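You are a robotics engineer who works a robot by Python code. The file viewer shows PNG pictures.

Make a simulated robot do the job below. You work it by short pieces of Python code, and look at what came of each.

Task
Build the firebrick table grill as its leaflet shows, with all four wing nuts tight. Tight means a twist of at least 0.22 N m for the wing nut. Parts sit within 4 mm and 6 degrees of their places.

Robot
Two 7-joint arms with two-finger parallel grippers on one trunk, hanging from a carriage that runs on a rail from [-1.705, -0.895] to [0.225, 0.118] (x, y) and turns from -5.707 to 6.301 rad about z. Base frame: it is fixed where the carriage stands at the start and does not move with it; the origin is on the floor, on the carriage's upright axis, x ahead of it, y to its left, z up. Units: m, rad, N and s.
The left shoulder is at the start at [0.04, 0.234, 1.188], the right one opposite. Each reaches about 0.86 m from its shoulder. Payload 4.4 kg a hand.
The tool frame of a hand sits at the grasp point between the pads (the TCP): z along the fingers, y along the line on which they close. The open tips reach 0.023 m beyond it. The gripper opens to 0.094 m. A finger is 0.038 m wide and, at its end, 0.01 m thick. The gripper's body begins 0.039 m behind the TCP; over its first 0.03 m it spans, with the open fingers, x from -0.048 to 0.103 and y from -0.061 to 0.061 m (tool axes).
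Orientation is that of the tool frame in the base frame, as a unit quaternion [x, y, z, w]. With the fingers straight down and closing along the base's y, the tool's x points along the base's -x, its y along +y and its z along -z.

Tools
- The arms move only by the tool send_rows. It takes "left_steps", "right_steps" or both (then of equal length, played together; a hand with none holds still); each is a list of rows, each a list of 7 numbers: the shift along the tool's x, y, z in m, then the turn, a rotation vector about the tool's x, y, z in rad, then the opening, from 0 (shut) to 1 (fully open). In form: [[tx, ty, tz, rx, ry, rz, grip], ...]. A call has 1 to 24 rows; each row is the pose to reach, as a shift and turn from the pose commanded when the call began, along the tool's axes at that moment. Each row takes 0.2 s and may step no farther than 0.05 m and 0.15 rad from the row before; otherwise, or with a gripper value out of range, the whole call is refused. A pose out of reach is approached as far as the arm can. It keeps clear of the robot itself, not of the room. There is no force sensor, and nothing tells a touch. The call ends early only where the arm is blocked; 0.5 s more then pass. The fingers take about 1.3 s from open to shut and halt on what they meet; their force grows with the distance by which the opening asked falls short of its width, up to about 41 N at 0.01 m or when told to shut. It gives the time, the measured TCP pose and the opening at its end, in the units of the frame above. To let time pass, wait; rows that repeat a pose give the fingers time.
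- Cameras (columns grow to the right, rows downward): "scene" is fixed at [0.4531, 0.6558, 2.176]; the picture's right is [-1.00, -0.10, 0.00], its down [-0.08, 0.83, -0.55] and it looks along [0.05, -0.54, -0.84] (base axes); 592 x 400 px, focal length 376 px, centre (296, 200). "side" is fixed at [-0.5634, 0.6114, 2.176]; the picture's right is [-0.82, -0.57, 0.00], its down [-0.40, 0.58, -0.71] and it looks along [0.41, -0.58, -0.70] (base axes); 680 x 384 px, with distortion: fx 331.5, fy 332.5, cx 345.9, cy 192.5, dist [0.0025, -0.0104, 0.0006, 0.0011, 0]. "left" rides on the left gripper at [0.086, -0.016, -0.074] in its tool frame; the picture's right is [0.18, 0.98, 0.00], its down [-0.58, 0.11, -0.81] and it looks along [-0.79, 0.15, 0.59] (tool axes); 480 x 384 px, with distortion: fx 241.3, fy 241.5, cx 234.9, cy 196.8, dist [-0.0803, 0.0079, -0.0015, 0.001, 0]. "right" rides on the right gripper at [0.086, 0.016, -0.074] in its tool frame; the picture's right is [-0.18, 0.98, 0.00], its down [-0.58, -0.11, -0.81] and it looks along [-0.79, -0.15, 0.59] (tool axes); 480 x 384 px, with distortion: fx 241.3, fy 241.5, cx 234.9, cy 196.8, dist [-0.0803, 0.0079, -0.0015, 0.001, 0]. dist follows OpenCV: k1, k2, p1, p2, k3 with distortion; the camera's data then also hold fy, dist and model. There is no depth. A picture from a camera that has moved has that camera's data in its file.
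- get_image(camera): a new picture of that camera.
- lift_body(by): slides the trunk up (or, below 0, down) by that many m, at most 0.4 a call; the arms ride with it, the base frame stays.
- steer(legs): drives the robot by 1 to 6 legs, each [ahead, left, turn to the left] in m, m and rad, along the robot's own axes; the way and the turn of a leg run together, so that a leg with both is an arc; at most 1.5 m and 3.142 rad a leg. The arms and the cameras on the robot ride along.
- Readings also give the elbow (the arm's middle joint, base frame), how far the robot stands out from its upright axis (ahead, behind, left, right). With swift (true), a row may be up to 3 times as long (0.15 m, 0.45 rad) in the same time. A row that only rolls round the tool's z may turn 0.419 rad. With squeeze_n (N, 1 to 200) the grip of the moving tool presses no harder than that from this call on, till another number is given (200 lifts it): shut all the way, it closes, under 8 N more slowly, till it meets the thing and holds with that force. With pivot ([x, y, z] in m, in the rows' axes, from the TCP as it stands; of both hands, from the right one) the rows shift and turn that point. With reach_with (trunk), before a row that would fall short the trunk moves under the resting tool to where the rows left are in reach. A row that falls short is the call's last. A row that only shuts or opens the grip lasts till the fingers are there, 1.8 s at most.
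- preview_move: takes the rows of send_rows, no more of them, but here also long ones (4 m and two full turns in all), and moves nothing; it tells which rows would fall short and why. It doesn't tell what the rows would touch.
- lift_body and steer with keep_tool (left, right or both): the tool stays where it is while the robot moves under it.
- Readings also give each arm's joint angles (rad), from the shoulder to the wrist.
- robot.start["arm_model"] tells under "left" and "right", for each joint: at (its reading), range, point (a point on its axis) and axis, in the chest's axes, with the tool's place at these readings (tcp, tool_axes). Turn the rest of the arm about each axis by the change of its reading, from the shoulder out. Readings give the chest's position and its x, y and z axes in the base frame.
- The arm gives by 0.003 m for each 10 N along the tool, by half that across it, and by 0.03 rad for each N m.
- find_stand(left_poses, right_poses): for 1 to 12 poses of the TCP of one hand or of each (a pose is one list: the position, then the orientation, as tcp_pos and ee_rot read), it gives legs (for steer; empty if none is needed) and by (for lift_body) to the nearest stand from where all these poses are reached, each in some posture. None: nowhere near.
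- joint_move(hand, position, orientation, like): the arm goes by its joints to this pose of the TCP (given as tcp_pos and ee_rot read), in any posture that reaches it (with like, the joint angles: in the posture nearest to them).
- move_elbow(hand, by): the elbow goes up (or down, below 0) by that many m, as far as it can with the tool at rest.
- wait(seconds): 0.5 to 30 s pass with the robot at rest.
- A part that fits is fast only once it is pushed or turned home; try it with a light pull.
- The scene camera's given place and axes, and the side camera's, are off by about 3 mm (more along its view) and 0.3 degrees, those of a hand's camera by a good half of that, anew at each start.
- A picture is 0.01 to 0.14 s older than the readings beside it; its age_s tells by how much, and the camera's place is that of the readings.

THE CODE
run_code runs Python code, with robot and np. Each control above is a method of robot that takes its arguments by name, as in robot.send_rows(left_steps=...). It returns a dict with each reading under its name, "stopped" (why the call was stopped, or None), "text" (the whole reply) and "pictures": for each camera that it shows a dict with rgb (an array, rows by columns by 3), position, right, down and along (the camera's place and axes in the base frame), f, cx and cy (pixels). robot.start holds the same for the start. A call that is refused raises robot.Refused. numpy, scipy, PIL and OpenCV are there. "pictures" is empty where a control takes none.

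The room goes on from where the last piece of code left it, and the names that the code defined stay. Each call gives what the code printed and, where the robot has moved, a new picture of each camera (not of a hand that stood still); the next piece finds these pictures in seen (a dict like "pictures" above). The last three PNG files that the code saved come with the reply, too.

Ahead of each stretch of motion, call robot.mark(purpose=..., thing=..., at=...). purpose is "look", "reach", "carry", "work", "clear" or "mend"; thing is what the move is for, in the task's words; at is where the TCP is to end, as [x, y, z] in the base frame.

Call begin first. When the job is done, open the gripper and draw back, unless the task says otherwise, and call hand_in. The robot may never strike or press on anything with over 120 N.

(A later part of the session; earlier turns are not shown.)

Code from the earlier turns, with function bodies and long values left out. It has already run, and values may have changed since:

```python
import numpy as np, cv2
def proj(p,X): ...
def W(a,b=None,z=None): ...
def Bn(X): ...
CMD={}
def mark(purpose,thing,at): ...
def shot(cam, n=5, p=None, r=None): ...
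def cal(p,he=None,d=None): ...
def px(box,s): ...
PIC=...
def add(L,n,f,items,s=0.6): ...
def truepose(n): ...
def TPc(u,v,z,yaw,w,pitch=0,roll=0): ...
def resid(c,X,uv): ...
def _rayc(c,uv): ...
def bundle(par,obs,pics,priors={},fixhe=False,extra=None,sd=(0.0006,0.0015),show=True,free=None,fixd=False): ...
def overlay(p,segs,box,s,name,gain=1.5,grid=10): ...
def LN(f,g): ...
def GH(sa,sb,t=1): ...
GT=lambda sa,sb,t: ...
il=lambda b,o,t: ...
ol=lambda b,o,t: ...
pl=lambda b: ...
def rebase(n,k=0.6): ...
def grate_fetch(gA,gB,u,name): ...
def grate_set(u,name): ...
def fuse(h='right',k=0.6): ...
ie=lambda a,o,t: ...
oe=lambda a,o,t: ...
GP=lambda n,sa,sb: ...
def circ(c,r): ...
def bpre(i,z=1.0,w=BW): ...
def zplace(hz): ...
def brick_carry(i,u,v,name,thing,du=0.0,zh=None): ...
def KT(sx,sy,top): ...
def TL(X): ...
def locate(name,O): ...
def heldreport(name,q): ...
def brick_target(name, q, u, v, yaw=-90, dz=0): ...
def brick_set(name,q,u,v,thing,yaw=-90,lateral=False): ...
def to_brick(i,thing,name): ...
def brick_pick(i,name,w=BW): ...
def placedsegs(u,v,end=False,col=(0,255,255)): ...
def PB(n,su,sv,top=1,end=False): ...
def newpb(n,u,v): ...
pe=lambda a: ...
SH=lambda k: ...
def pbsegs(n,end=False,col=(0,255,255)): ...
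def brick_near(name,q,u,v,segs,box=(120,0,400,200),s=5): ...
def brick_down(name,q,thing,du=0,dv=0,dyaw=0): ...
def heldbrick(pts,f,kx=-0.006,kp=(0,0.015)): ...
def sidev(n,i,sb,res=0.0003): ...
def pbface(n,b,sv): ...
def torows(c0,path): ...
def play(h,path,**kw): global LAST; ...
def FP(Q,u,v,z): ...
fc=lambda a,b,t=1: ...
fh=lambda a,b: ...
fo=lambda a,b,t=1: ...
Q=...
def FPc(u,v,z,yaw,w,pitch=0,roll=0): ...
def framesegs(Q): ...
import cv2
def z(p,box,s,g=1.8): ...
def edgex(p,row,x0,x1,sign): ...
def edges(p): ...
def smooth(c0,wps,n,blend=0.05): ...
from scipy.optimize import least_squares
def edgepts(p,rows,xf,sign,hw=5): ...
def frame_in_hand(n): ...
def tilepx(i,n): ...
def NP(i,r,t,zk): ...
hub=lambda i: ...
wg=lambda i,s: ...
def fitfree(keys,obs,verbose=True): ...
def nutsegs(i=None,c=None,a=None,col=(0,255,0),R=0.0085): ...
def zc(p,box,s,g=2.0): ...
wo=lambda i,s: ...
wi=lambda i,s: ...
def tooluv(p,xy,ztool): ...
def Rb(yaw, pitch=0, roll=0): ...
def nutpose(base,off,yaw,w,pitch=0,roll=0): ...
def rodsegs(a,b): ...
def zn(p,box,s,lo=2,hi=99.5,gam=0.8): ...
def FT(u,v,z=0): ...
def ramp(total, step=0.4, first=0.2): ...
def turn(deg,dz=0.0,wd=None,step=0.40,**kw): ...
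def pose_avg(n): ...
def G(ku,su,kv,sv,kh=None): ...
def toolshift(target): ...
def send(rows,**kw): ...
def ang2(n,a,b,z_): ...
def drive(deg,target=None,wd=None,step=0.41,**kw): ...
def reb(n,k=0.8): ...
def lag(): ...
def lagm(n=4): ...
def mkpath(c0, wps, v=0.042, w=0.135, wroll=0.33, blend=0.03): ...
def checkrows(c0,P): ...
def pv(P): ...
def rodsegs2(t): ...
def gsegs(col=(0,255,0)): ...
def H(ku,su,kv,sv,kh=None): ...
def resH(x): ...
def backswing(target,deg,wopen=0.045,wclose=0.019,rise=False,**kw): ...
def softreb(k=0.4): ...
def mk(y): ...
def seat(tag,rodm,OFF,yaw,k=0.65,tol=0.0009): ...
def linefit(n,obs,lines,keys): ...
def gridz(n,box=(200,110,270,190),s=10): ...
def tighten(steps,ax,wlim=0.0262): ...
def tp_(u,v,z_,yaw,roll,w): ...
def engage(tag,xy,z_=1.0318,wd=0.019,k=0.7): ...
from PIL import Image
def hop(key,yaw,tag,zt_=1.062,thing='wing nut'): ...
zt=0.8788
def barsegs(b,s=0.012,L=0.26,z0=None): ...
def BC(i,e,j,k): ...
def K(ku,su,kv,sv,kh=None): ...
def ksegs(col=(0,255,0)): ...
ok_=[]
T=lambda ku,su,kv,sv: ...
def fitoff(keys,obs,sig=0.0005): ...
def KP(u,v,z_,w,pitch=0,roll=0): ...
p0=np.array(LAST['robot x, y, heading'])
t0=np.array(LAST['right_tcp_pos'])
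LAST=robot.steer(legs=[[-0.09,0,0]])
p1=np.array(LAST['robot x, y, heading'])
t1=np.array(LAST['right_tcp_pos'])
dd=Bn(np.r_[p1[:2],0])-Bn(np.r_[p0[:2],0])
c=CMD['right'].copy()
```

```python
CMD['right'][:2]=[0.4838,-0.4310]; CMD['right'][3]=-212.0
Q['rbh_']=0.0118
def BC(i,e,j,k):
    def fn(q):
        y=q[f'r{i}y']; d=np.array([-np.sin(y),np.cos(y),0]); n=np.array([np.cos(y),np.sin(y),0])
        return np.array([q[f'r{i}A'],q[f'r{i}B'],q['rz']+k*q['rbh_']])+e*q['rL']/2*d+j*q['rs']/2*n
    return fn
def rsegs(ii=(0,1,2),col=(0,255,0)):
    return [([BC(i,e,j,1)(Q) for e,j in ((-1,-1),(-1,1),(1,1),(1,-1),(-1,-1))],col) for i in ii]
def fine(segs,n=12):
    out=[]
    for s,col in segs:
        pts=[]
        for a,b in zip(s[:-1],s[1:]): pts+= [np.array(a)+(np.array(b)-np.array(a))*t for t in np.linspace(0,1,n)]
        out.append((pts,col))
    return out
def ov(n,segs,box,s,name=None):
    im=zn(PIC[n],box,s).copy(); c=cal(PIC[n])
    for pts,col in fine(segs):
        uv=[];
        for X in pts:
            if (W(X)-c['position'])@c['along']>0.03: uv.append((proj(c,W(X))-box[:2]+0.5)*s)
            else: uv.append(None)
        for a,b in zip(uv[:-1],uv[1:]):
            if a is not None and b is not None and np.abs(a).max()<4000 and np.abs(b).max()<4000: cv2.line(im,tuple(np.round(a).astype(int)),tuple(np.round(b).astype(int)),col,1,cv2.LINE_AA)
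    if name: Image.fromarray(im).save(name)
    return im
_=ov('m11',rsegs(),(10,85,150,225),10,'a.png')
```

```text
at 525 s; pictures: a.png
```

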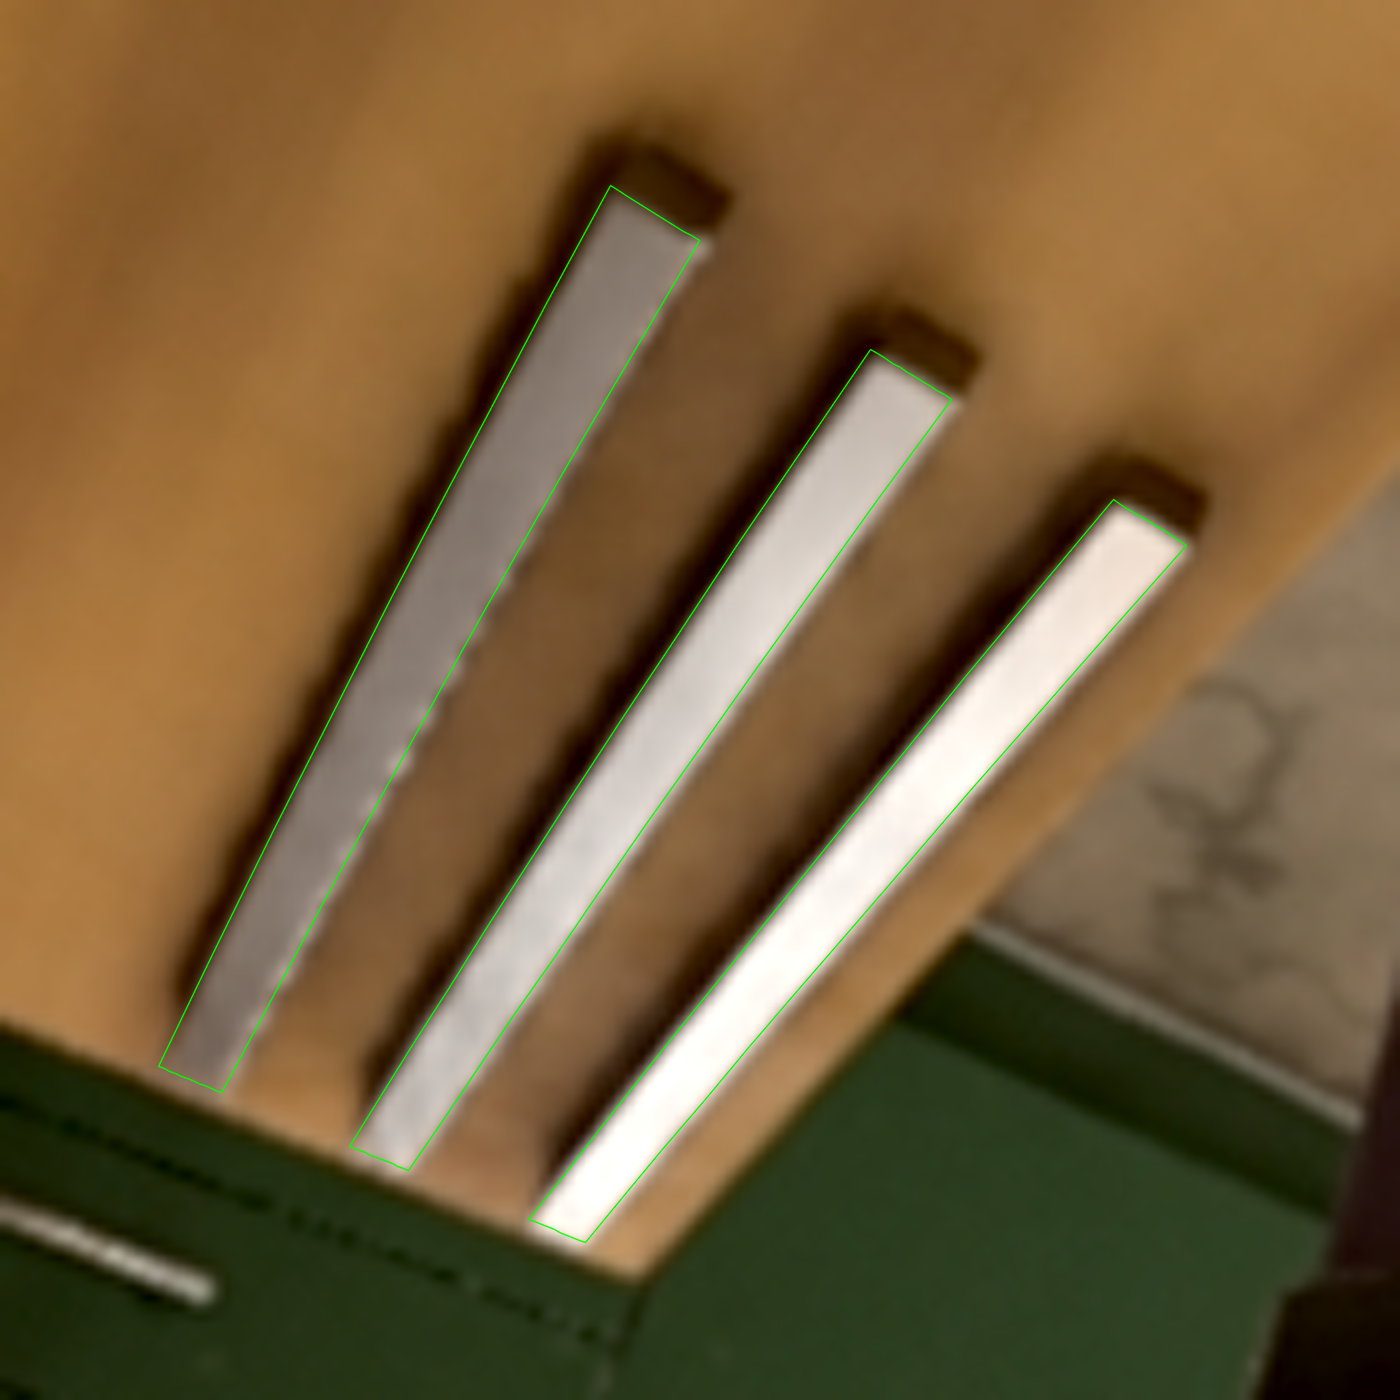

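```python
c=CMD['right'].copy(); A,B=Q['r2A'],Q['r2B']
mark('reach','steel bar',(A,B,0.9055))
P=mkpath(c,[[A,B,0.975,-90,0,0,0.024],[A,B,0.955,-90,0,0,0.024]],wroll=0.146,w=0.146,blend=0.015)
print(len(P),pv(P))
play('right',P); PIC['v2']=shot('right'); print(truepose('v2'),LAST['right_width'],LAST['right_joint angles'])
_=ov('v2',rsegs(),(130,0,370,240),6,'a.png')
```

```text
17 every row is in reach
[  0.5667  -0.1108   0.9542 -89.72     0.2915  -0.0109] 0.0236 [1.22, 0.621, -1.358, 2.129, -1.812, 1.726, -0.115]
at 530 s; pictures: scene, right, side, a.png
```

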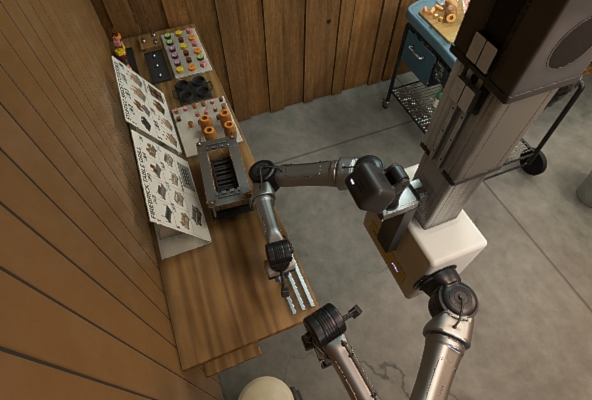

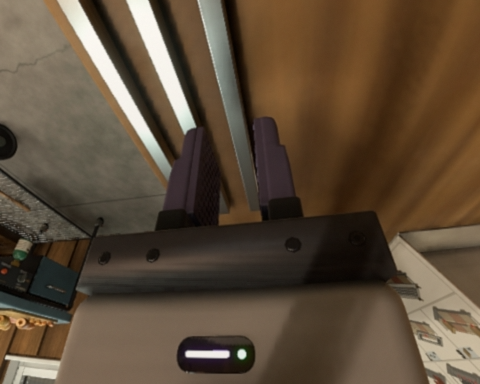

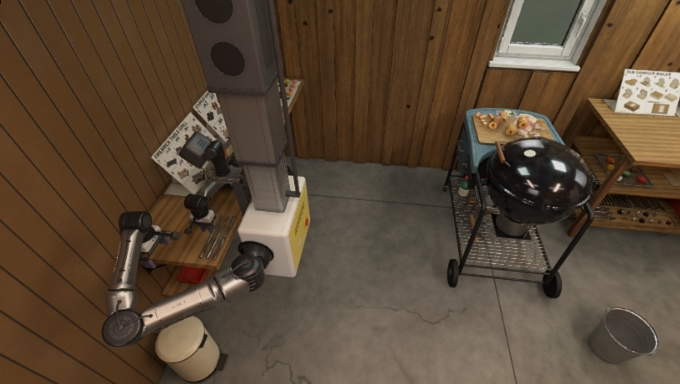

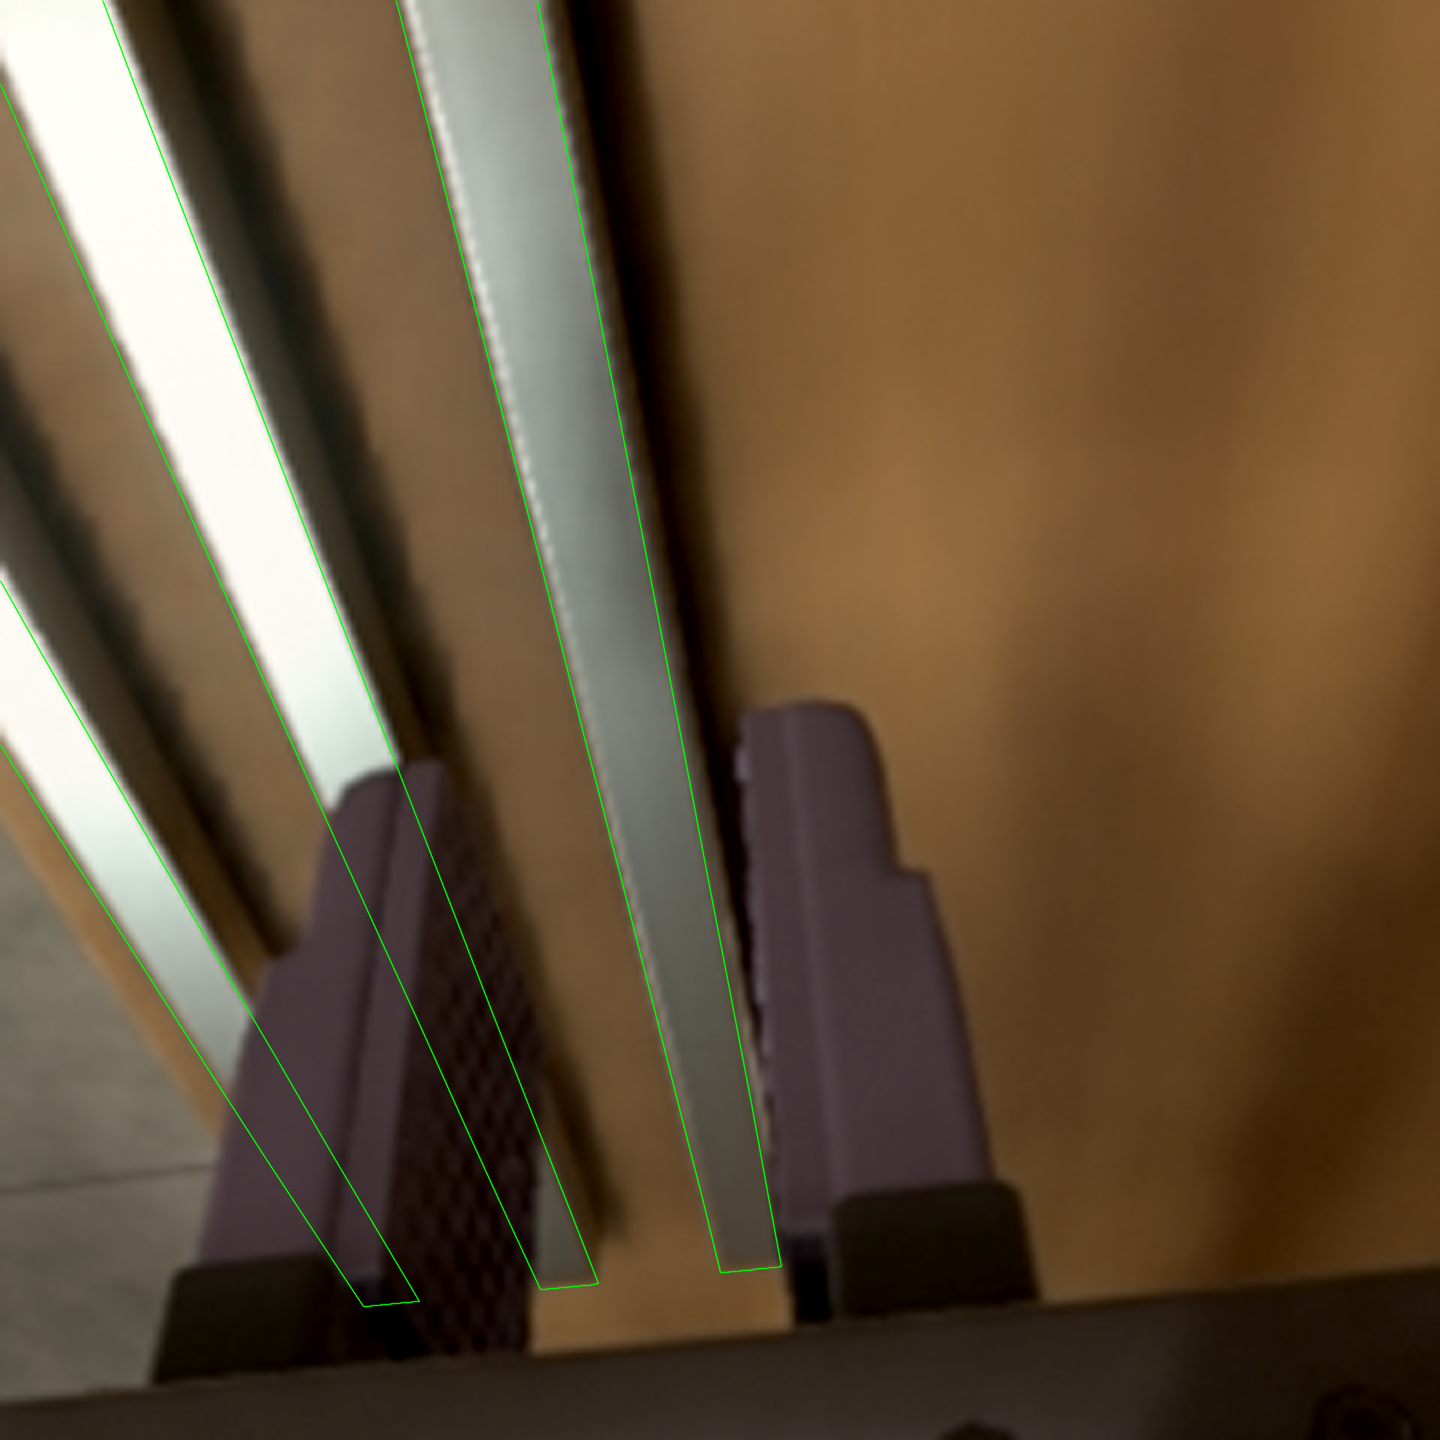

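```python
a=ov('v2',rsegs(),(210,190,270,225),22); b=zn(PIC['v2'],(210,190,270,225),22)
Image.fromarray(np.vstack([a,b])).save('a.png')
```

```text
at 530 s; pictures: a.png
```

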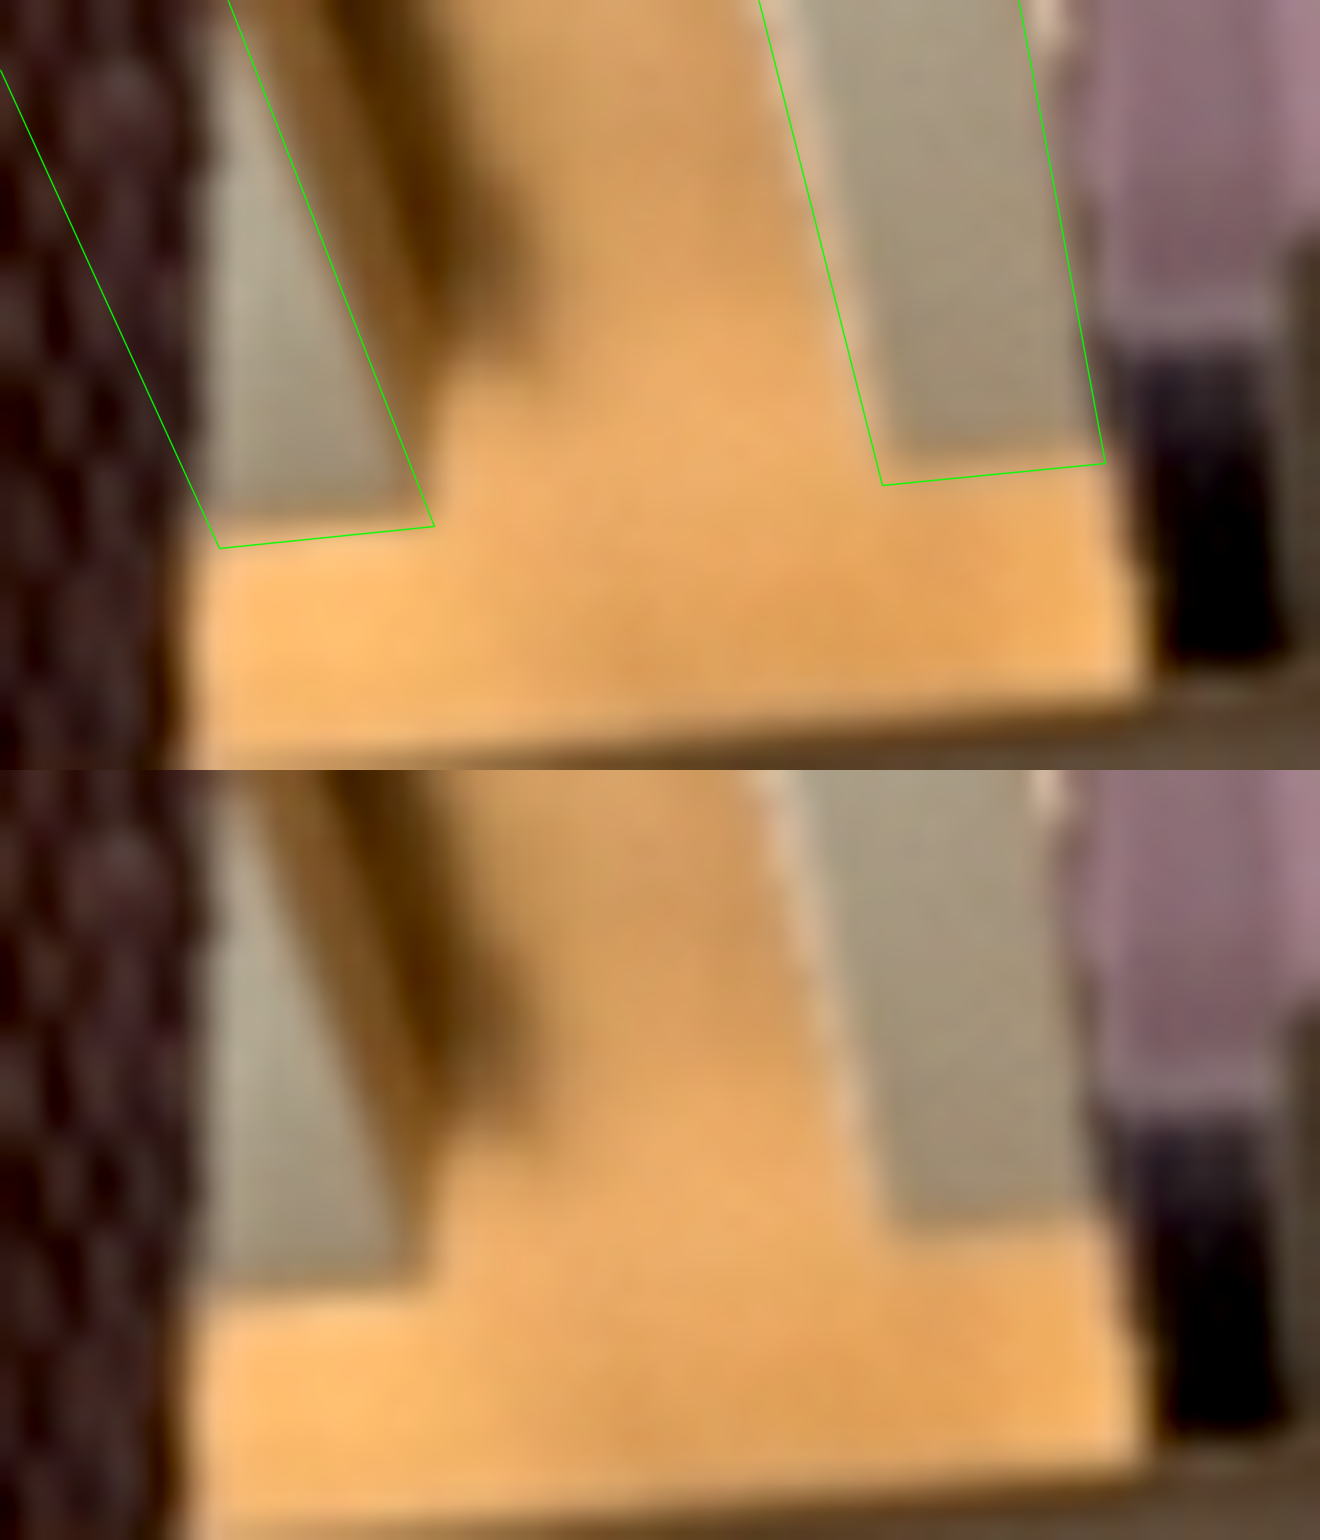

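```python
for i in range(3): Q[f'r{i}B']+=0.0008
Q['r2A']=0.5648
reb('v2',0.7); c=CMD['right'].copy(); A,B=Q['r2A'],Q['r2B']
P=mkpath(c,[[A,B,0.935,-90,0,0,0.024],[A,B,0.9058,-90,0,0,0.024]],v=0.022,wroll=0.146,w=0.146,blend=0.01)
P=np.vstack([P,[A,B,0.9058,-90,0,0,0.0]]); print(np.round(P,4))
play('right',P,squeeze_n=35); PIC['v2g']=shot('right'); print(truepose('v2g'),LAST['right_width'])
_=ov('v2g',rsegs(),(130,0,370,240),6,'a.png')
```

```text
[[  0.5654  -0.1101   0.9453 -90.       0.       0.       0.024 ]
 [  0.5648  -0.1095   0.9269 -90.       0.       0.       0.024 ]
 [  0.5648  -0.1095   0.9122 -90.       0.       0.       0.024 ]
 [  0.5648  -0.1095   0.9058 -90.       0.       0.       0.024 ]
 [  0.5648  -0.1095   0.9058 -90.       0.       0.       0.    ]]
[  0.5641  -0.1089   0.9078 -89.7407   0.2266   0.0057] 0.0116
at 532 s; pictures: scene, right, side, a.png
```

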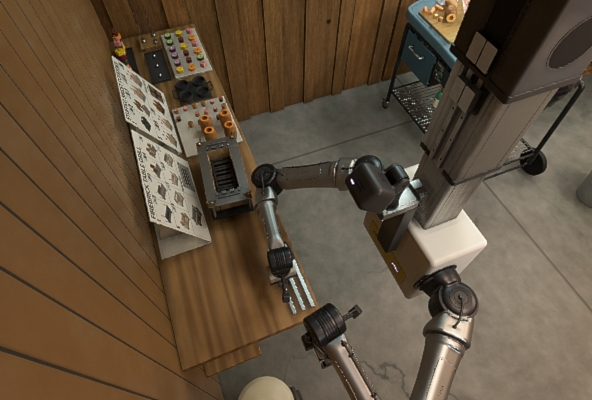

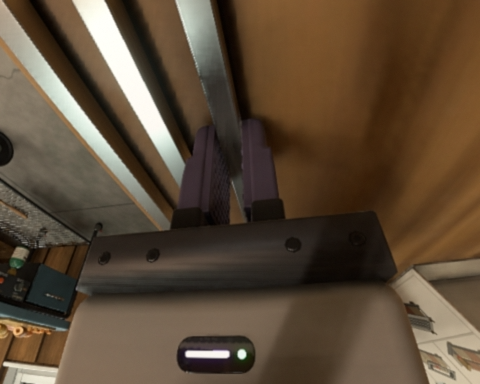

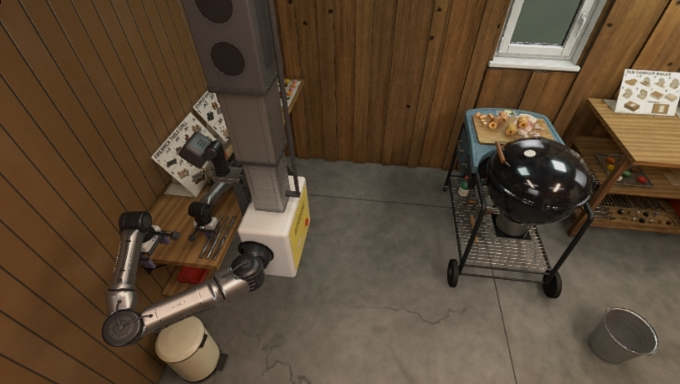

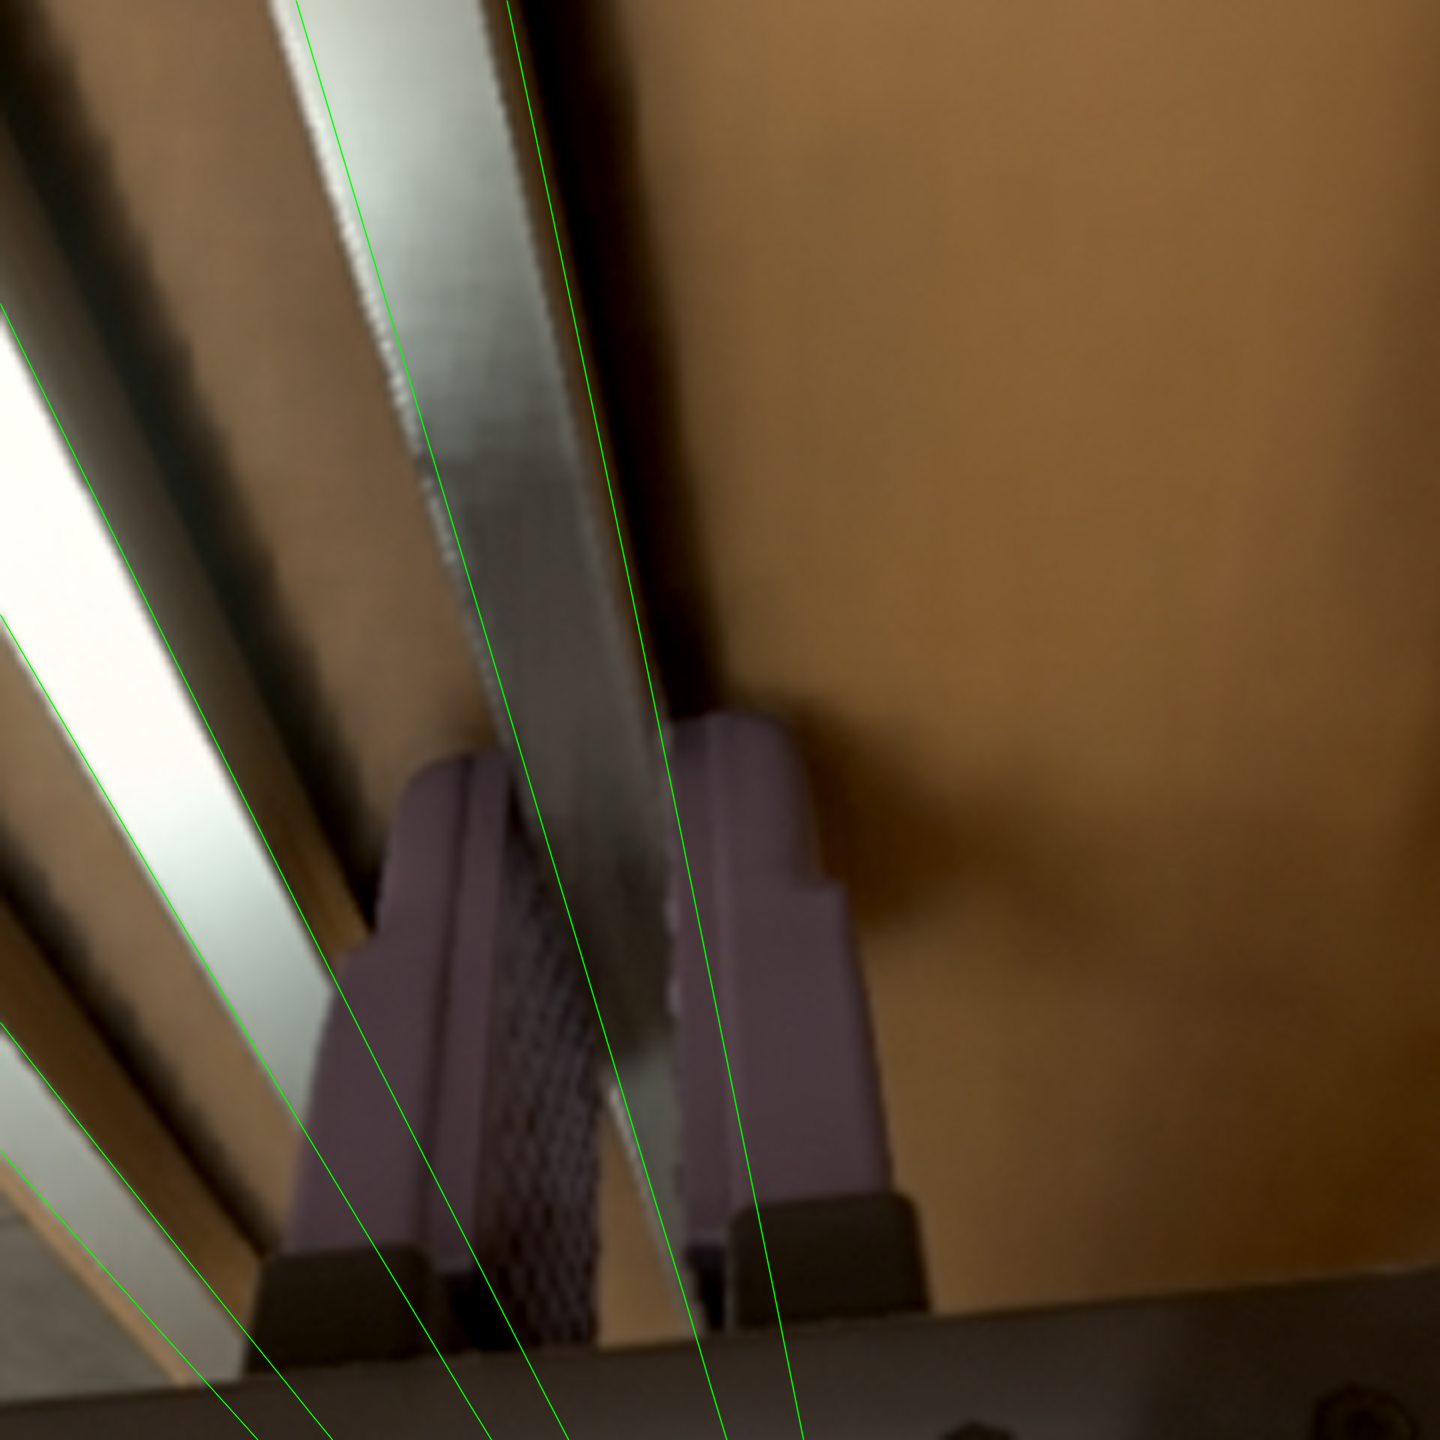

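```python
def inhand(tag,i):
    c=cal(PIC[tag]); t=truepose(tag); R=Rb(*t[3:6]); C=np.array([t[0],Q[f'r{i}B'],zt+0.006]); p=R.T@(C-t[:3]); d=R.T@np.array([0,1,0.]); return p,d
HP,HD=inhand('v2g',2); print(HP,HD)
reb('v2g',0.6); c=CMD['right'].copy()
tg=KP(0,0.031,1.044,0.0)
mark('carry','steel bar',(tg[0],tg[1],1.024))
P=mkpath(c,[[c[0],c[1],0.95,-90,0,0,0],[0.64,-0.25,1.065,-92,0,0,0],[tg[0],tg[1],1.062,tg[3],0,0,0],tg],wroll=0.146,w=0.146,blend=0.05)
print(np.round(P,4),pv(P))
```

```text
[-0.0004 -0.      0.023 ] [ 1.      0.0045 -0.004 ]
[[  0.5644  -0.1091   0.9269 -90.       0.       0.       0.    ]
 [  0.5731  -0.1253   0.9609 -90.2301   0.       0.       0.    ]
 [  0.5878  -0.1527   0.9856 -90.6189   0.       0.       0.    ]
 [  0.603   -0.1812   1.0088 -91.0227   0.       0.       0.    ]
 [  0.6183  -0.2096   1.032  -91.4265   0.       0.       0.    ]
 [  0.6321  -0.2407   1.0524 -91.8482   0.       0.       0.    ]
 [  0.6405  -0.2778   1.0631 -92.2985   0.       0.       0.    ]
 [  0.6434  -0.3174   1.0644 -92.7381   0.       0.       0.    ]
 [  0.6454  -0.3571   1.0641 -93.1729   0.       0.       0.    ]
 [  0.6474  -0.3968   1.0637 -93.6076   0.       0.       0.    ]
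 [  0.6494  -0.4365   1.0634 -94.0424   0.       0.       0.    ]
 [  0.6514  -0.4763   1.063  -94.4772   0.       0.       0.    ]
 [  0.6534  -0.516    1.0627 -94.912    0.       0.       0.    ]
 [  0.6554  -0.5557   1.062  -95.3467   0.       0.       0.    ]
 [  0.6569  -0.5868   1.0568 -95.6873   0.       0.       0.    ]
 [  0.6571  -0.5897   1.044  -95.7188   0.       0.       0.    ]] every row is in reach
at 532 s; pictures: scene, side
```

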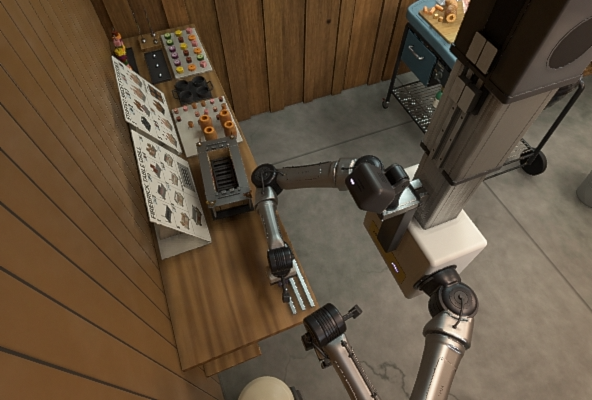

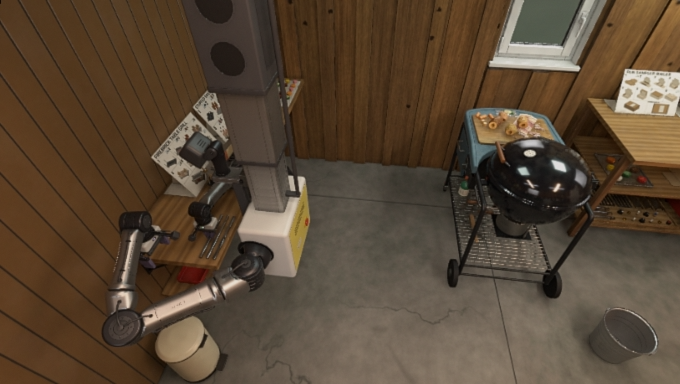

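```python
play('right',P); PIC['w2']=shot('right'); PIC['w2s']=shot('scene'); print(truepose('w2'),tg,LAST['right_width'])
def heldsegs(tag,p,d,col=(255,0,0)):
    t=truepose(tag); R=Rb(*t[3:6]); d=np.array(d)/np.linalg.norm(d); e3=np.array([0,0,1.]); e2=np.cross(e3,d); e2/=np.linalg.norm(e2); e3=np.cross(d,e2)
    return [([t[:3]+R@(p+e*0.13*d+j*0.0058*e2-0.006*e3) for e,j in ((-1,-1),(-1,1),(1,1),(1,-1),(-1,-1))],col)]
_=ov('w2',ksegs()+heldsegs('w2',HP,HD),(60,0,420,250),5,'a.png')
_=ov('w2s',ksegs()+heldsegs('w2',HP,HD),(185,115,275,225),12,'b.png')
```

```text
[  0.6574  -0.5916   1.0449 -95.535    0.2607   0.1081] [np.float64(0.6570632375890895), np.float64(-0.5896638890689149), 1.044, np.float64(-95.71882748322226), 0, 0, 0.0] 0.0116
at 536 s; pictures: scene, right, side, a.png, b.png
```

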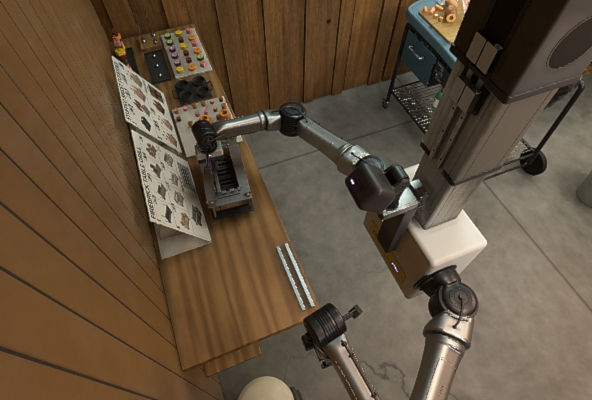

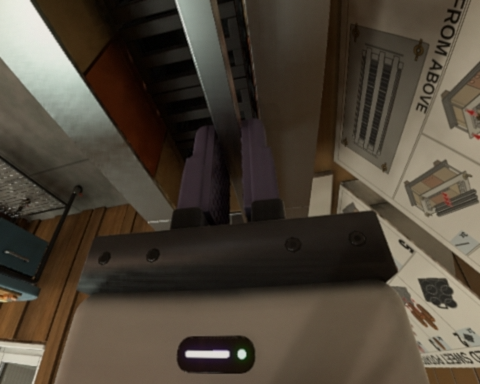

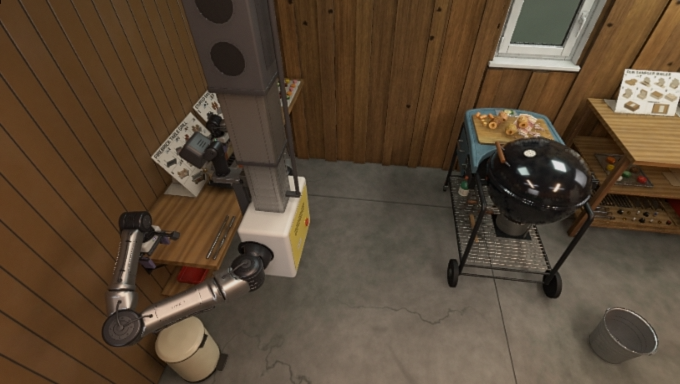

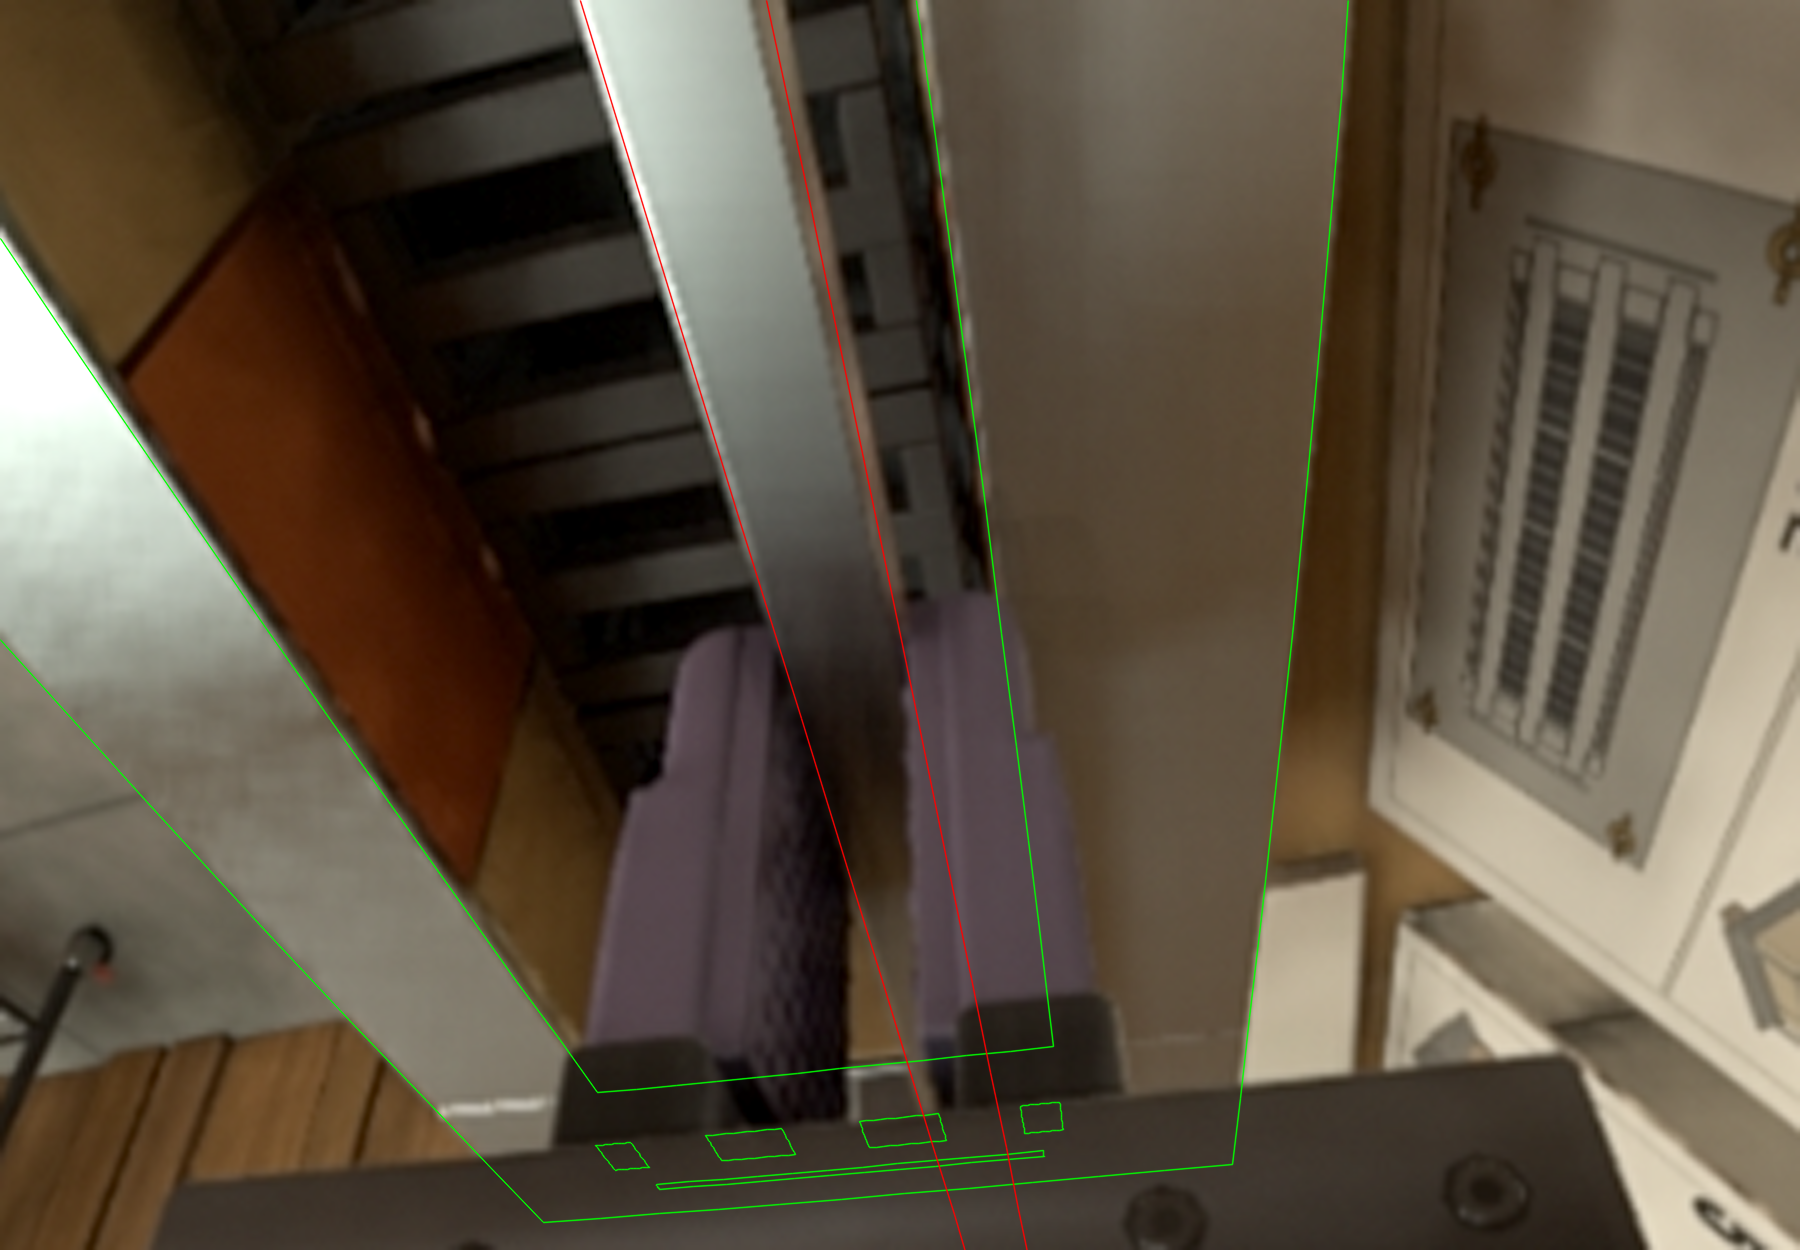

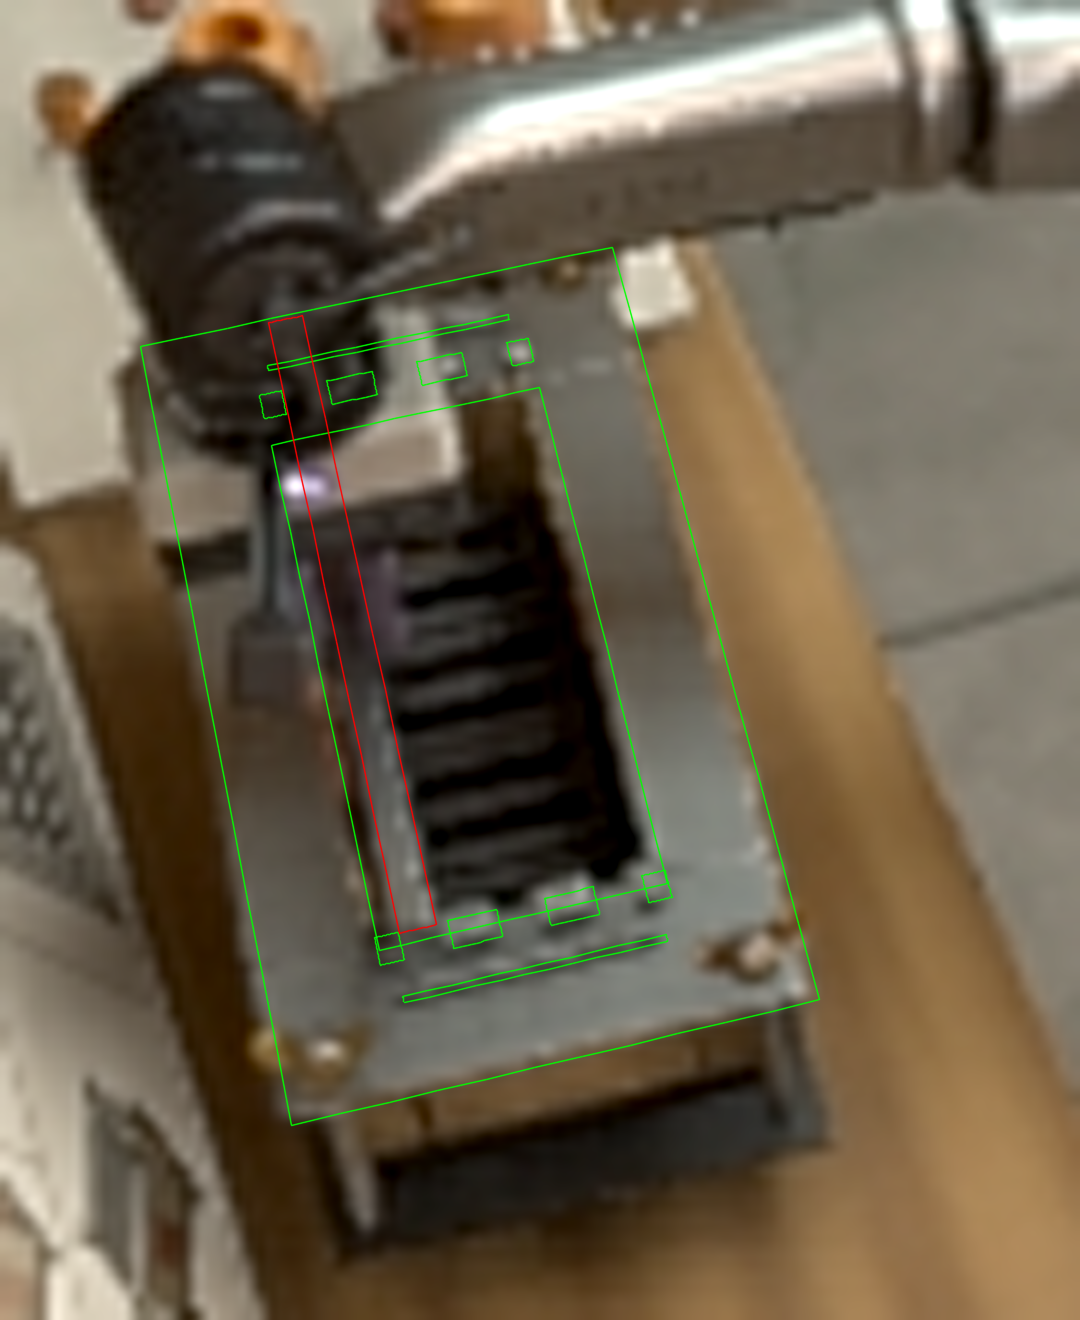

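```python
from scipy.ndimage import map_coordinates, gaussian_filter
def edgepts(n,X0,X1,sign,rng=3.0,N=25,roi=None,ridge=False):
    c=cal(PIC[n]); g=PIC[n]['rgb'].astype(float).mean(2); g=np.log(gaussian_filter(g,0.6)+12); out=[]
    for t in np.linspace(0,1,N):
        X=X0+(X1-X0)*t; a=proj(c,W(X)); b=proj(c,W(X+(X1-X0)*0.01)); d=(b-a)/np.linalg.norm(b-a); nn=np.array([d[1],-d[0]])
        if abs(nn[0])>abs(nn[1]): nn=nn*np.sign(nn[0])
        else: nn=nn*np.sign(nn[1])
        if not(3<a[0]<476 and 3<a[1]<380): continue
        if roi is not None and not roi(a): continue
        s=np.arange(-rng-1,rng+1.01,0.1); pr=np.mean([map_coordinates(g,[a[1]+s*nn[1]+k*d[1],a[0]+s*nn[0]+k*d[0]],order=3,prefilter=False,mode='nearest') for k in(-1.5,-.75,0,.75,1.5)],0)
        gr=(pr if ridge else np.gradient(pr,s))*sign; i=10+np.argmax(gr[10:-10])
        if i in(10,len(s)-11): continue
        out.append((t,a+s[i]*nn,nn,s[i],gr[i]))
    return out
def fitlines(n,lines,keys,prior={},sig=0.35,verbose=True):
    c=cal(PIC[n]); D=[]
    for name,f0,f1,sign,kw in lines:
        e=edgepts(n,f0(Q),f1(Q),sign,**kw); D.append((name,f0,f1,e))
    def res(x,parts=False):
        q=dict(Q); q.update(zip(keys,x)); R=[]
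        for name,f0,f1,e in D:
            A_,B_=f0(q),f1(q); R.append(np.array([(proj(c,W(A_+(B_-A_)*t))-xy)@nn for t,xy,nn,_,_ in e]))
        if parts: return R
        return np.concatenate([r/sig/np.sqrt(max(len(r),4)/4) for r in R]+[[(q[k]-m)/s for k,(m,s) in prior.items()]])
    x0=[Q[k] for k in keys]; s=least_squares(res,x0,x_scale=1e-3,loss='soft_l1'); C=np.linalg.pinv(s.jac.T@s.jac)
    if verbose:
        for (name,*_),r0,r in zip(D,res(x0,True),res(s.x,True)): print('  ',name,len(r),'before',np.round(np.median(r0),2) if len(r) else None,'after',(np.round(np.median(r),2),np.round(r.std(),2)) if len(r) else None)
        print({k:(round(float(v),4),round(float(np.sqrt(C[i,i])),4)) for i,(k,v) in enumerate(zip(keys,s.x))})
    return dict(zip(keys,s.x))
K0={k:Q[k] for k in('KA','KB','Ky','Gz')}
def framelines(u0=0.06,u1=-0.105):
    return [('front outer',K(u0,1,'Fv',-1),K(u1,1,'Fv',-1),1,dict(roi=lambda a:a[1]<218)),
     ('front inner',K(u0,1,'Ov',-1),K(u1,1,'Ov',-1),-1,dict(roi=lambda a:a[1]<203 and a[0]<170,rng=2.0)),
     ('back inner',K(u0,1,'Ov',1),K(u1,1,'Ov',1),1,dict(roi=lambda a:(a[1]<112) or (a[0]>290 and a[1]<205),rng=2.5)),
     ('back outer',K(u0,1,'Fv',1),K(u1,1,'Fv',1),-1,dict(roi=lambda a:a[1]<170,rng=2.5))]
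pri={'KA':(K0['KA'],0.002),'KB':(K0['KB'],0.0015),'Ky':(K0['Ky'],0.006),'Gz':(K0['Gz'],0.001)}
L=framelines()+[('seam f',K('Ou',-1,0.080,-1),K('Ou',-1,0.058,-1),1,dict(ridge=True,N=8,rng=2.5)),('seam b',K('Ou',-1,0.080,1),K('Ou',-1,0.062,1),1,dict(ridge=True,N=8,rng=2.5))]
f=fitlines('w2',L,['KA','KB','Ky','Gz'],pri); print(K0)
# bar in hand
def HB(tag,x,j,k):
    t=truepose(tag); R=Rb(*t[3:6])
    def fn(q): return t[:3]+R@np.array([x,q['hy']+q['hyaw']*x+j*0.006,q['hzz']+q['hpit']*x-0.012*k])
    return fn
Q.update(hy=0.0,hyaw=0.0,hzz=0.029,hpit=-0.004)
LB=lambda n:[('bar left',HB(n,0.07,-1,1),HB(n,0.022,-1,1),1,dict(rng=3)),('bar right bottom',HB(n,0.07,1,0),HB(n,0.022,1,0),-1,dict(rng=3))]
fb_=fitlines('w2',LB('w2'),['hy','hyaw','hzz'],{'hzz':(0.029,0.0007)})
print(Rb(-90))
Image.fromarray(np.hstack([zn(PIC['w2'],(165,0,275,230),6),zn(PIC['v2g'],(165,0,275,230),6)])).save('a.png')
```

```text
front outer 23 before -0.8 after (np.float64(-0.01), np.float64(0.38))
   front inner 21 before -1.0 after (np.float64(-0.37), np.float64(0.24))
   back inner 8 before 1.0 after (np.float64(1.42), np.float64(0.35))
   back outer 16 before -0.7 after (np.float64(-0.69), np.float64(0.75))
   seam f 8 before -0.9 after (np.float64(0.08), np.float64(0.13))
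   seam b 8 before -1.4 after (np.float64(-0.12), np.float64(0.33))
{'KA': (0.6261, 0.0002), 'KB': (-0.5896, 0.0004), 'Ky': (-0.1028, 0.002), 'Gz': (0.9943, 0.0002)}
{'KA': np.float64(0.6262175283210754), 'KB': np.float64(-0.5865748407117105), 'Ky': np.float64(-0.09981236893576916), 'Gz': np.float64(0.9948865643665865)}
   bar left 25 before 0.4 after (np.float64(0.06), np.float64(0.24))
   bar right bottom 23 before 0.2 after (np.float64(-0.02), np.float64(0.15))
{'hy': (-0.0001, 0.0002), 'hyaw': (0.001, 0.0039), 'hzz': (0.0287, 0.0005)}
[[-0.  1.  0.]
 [ 1.  0.  0.]
 [ 0.  0. -1.]]
at 536 s; pictures: a.png
```

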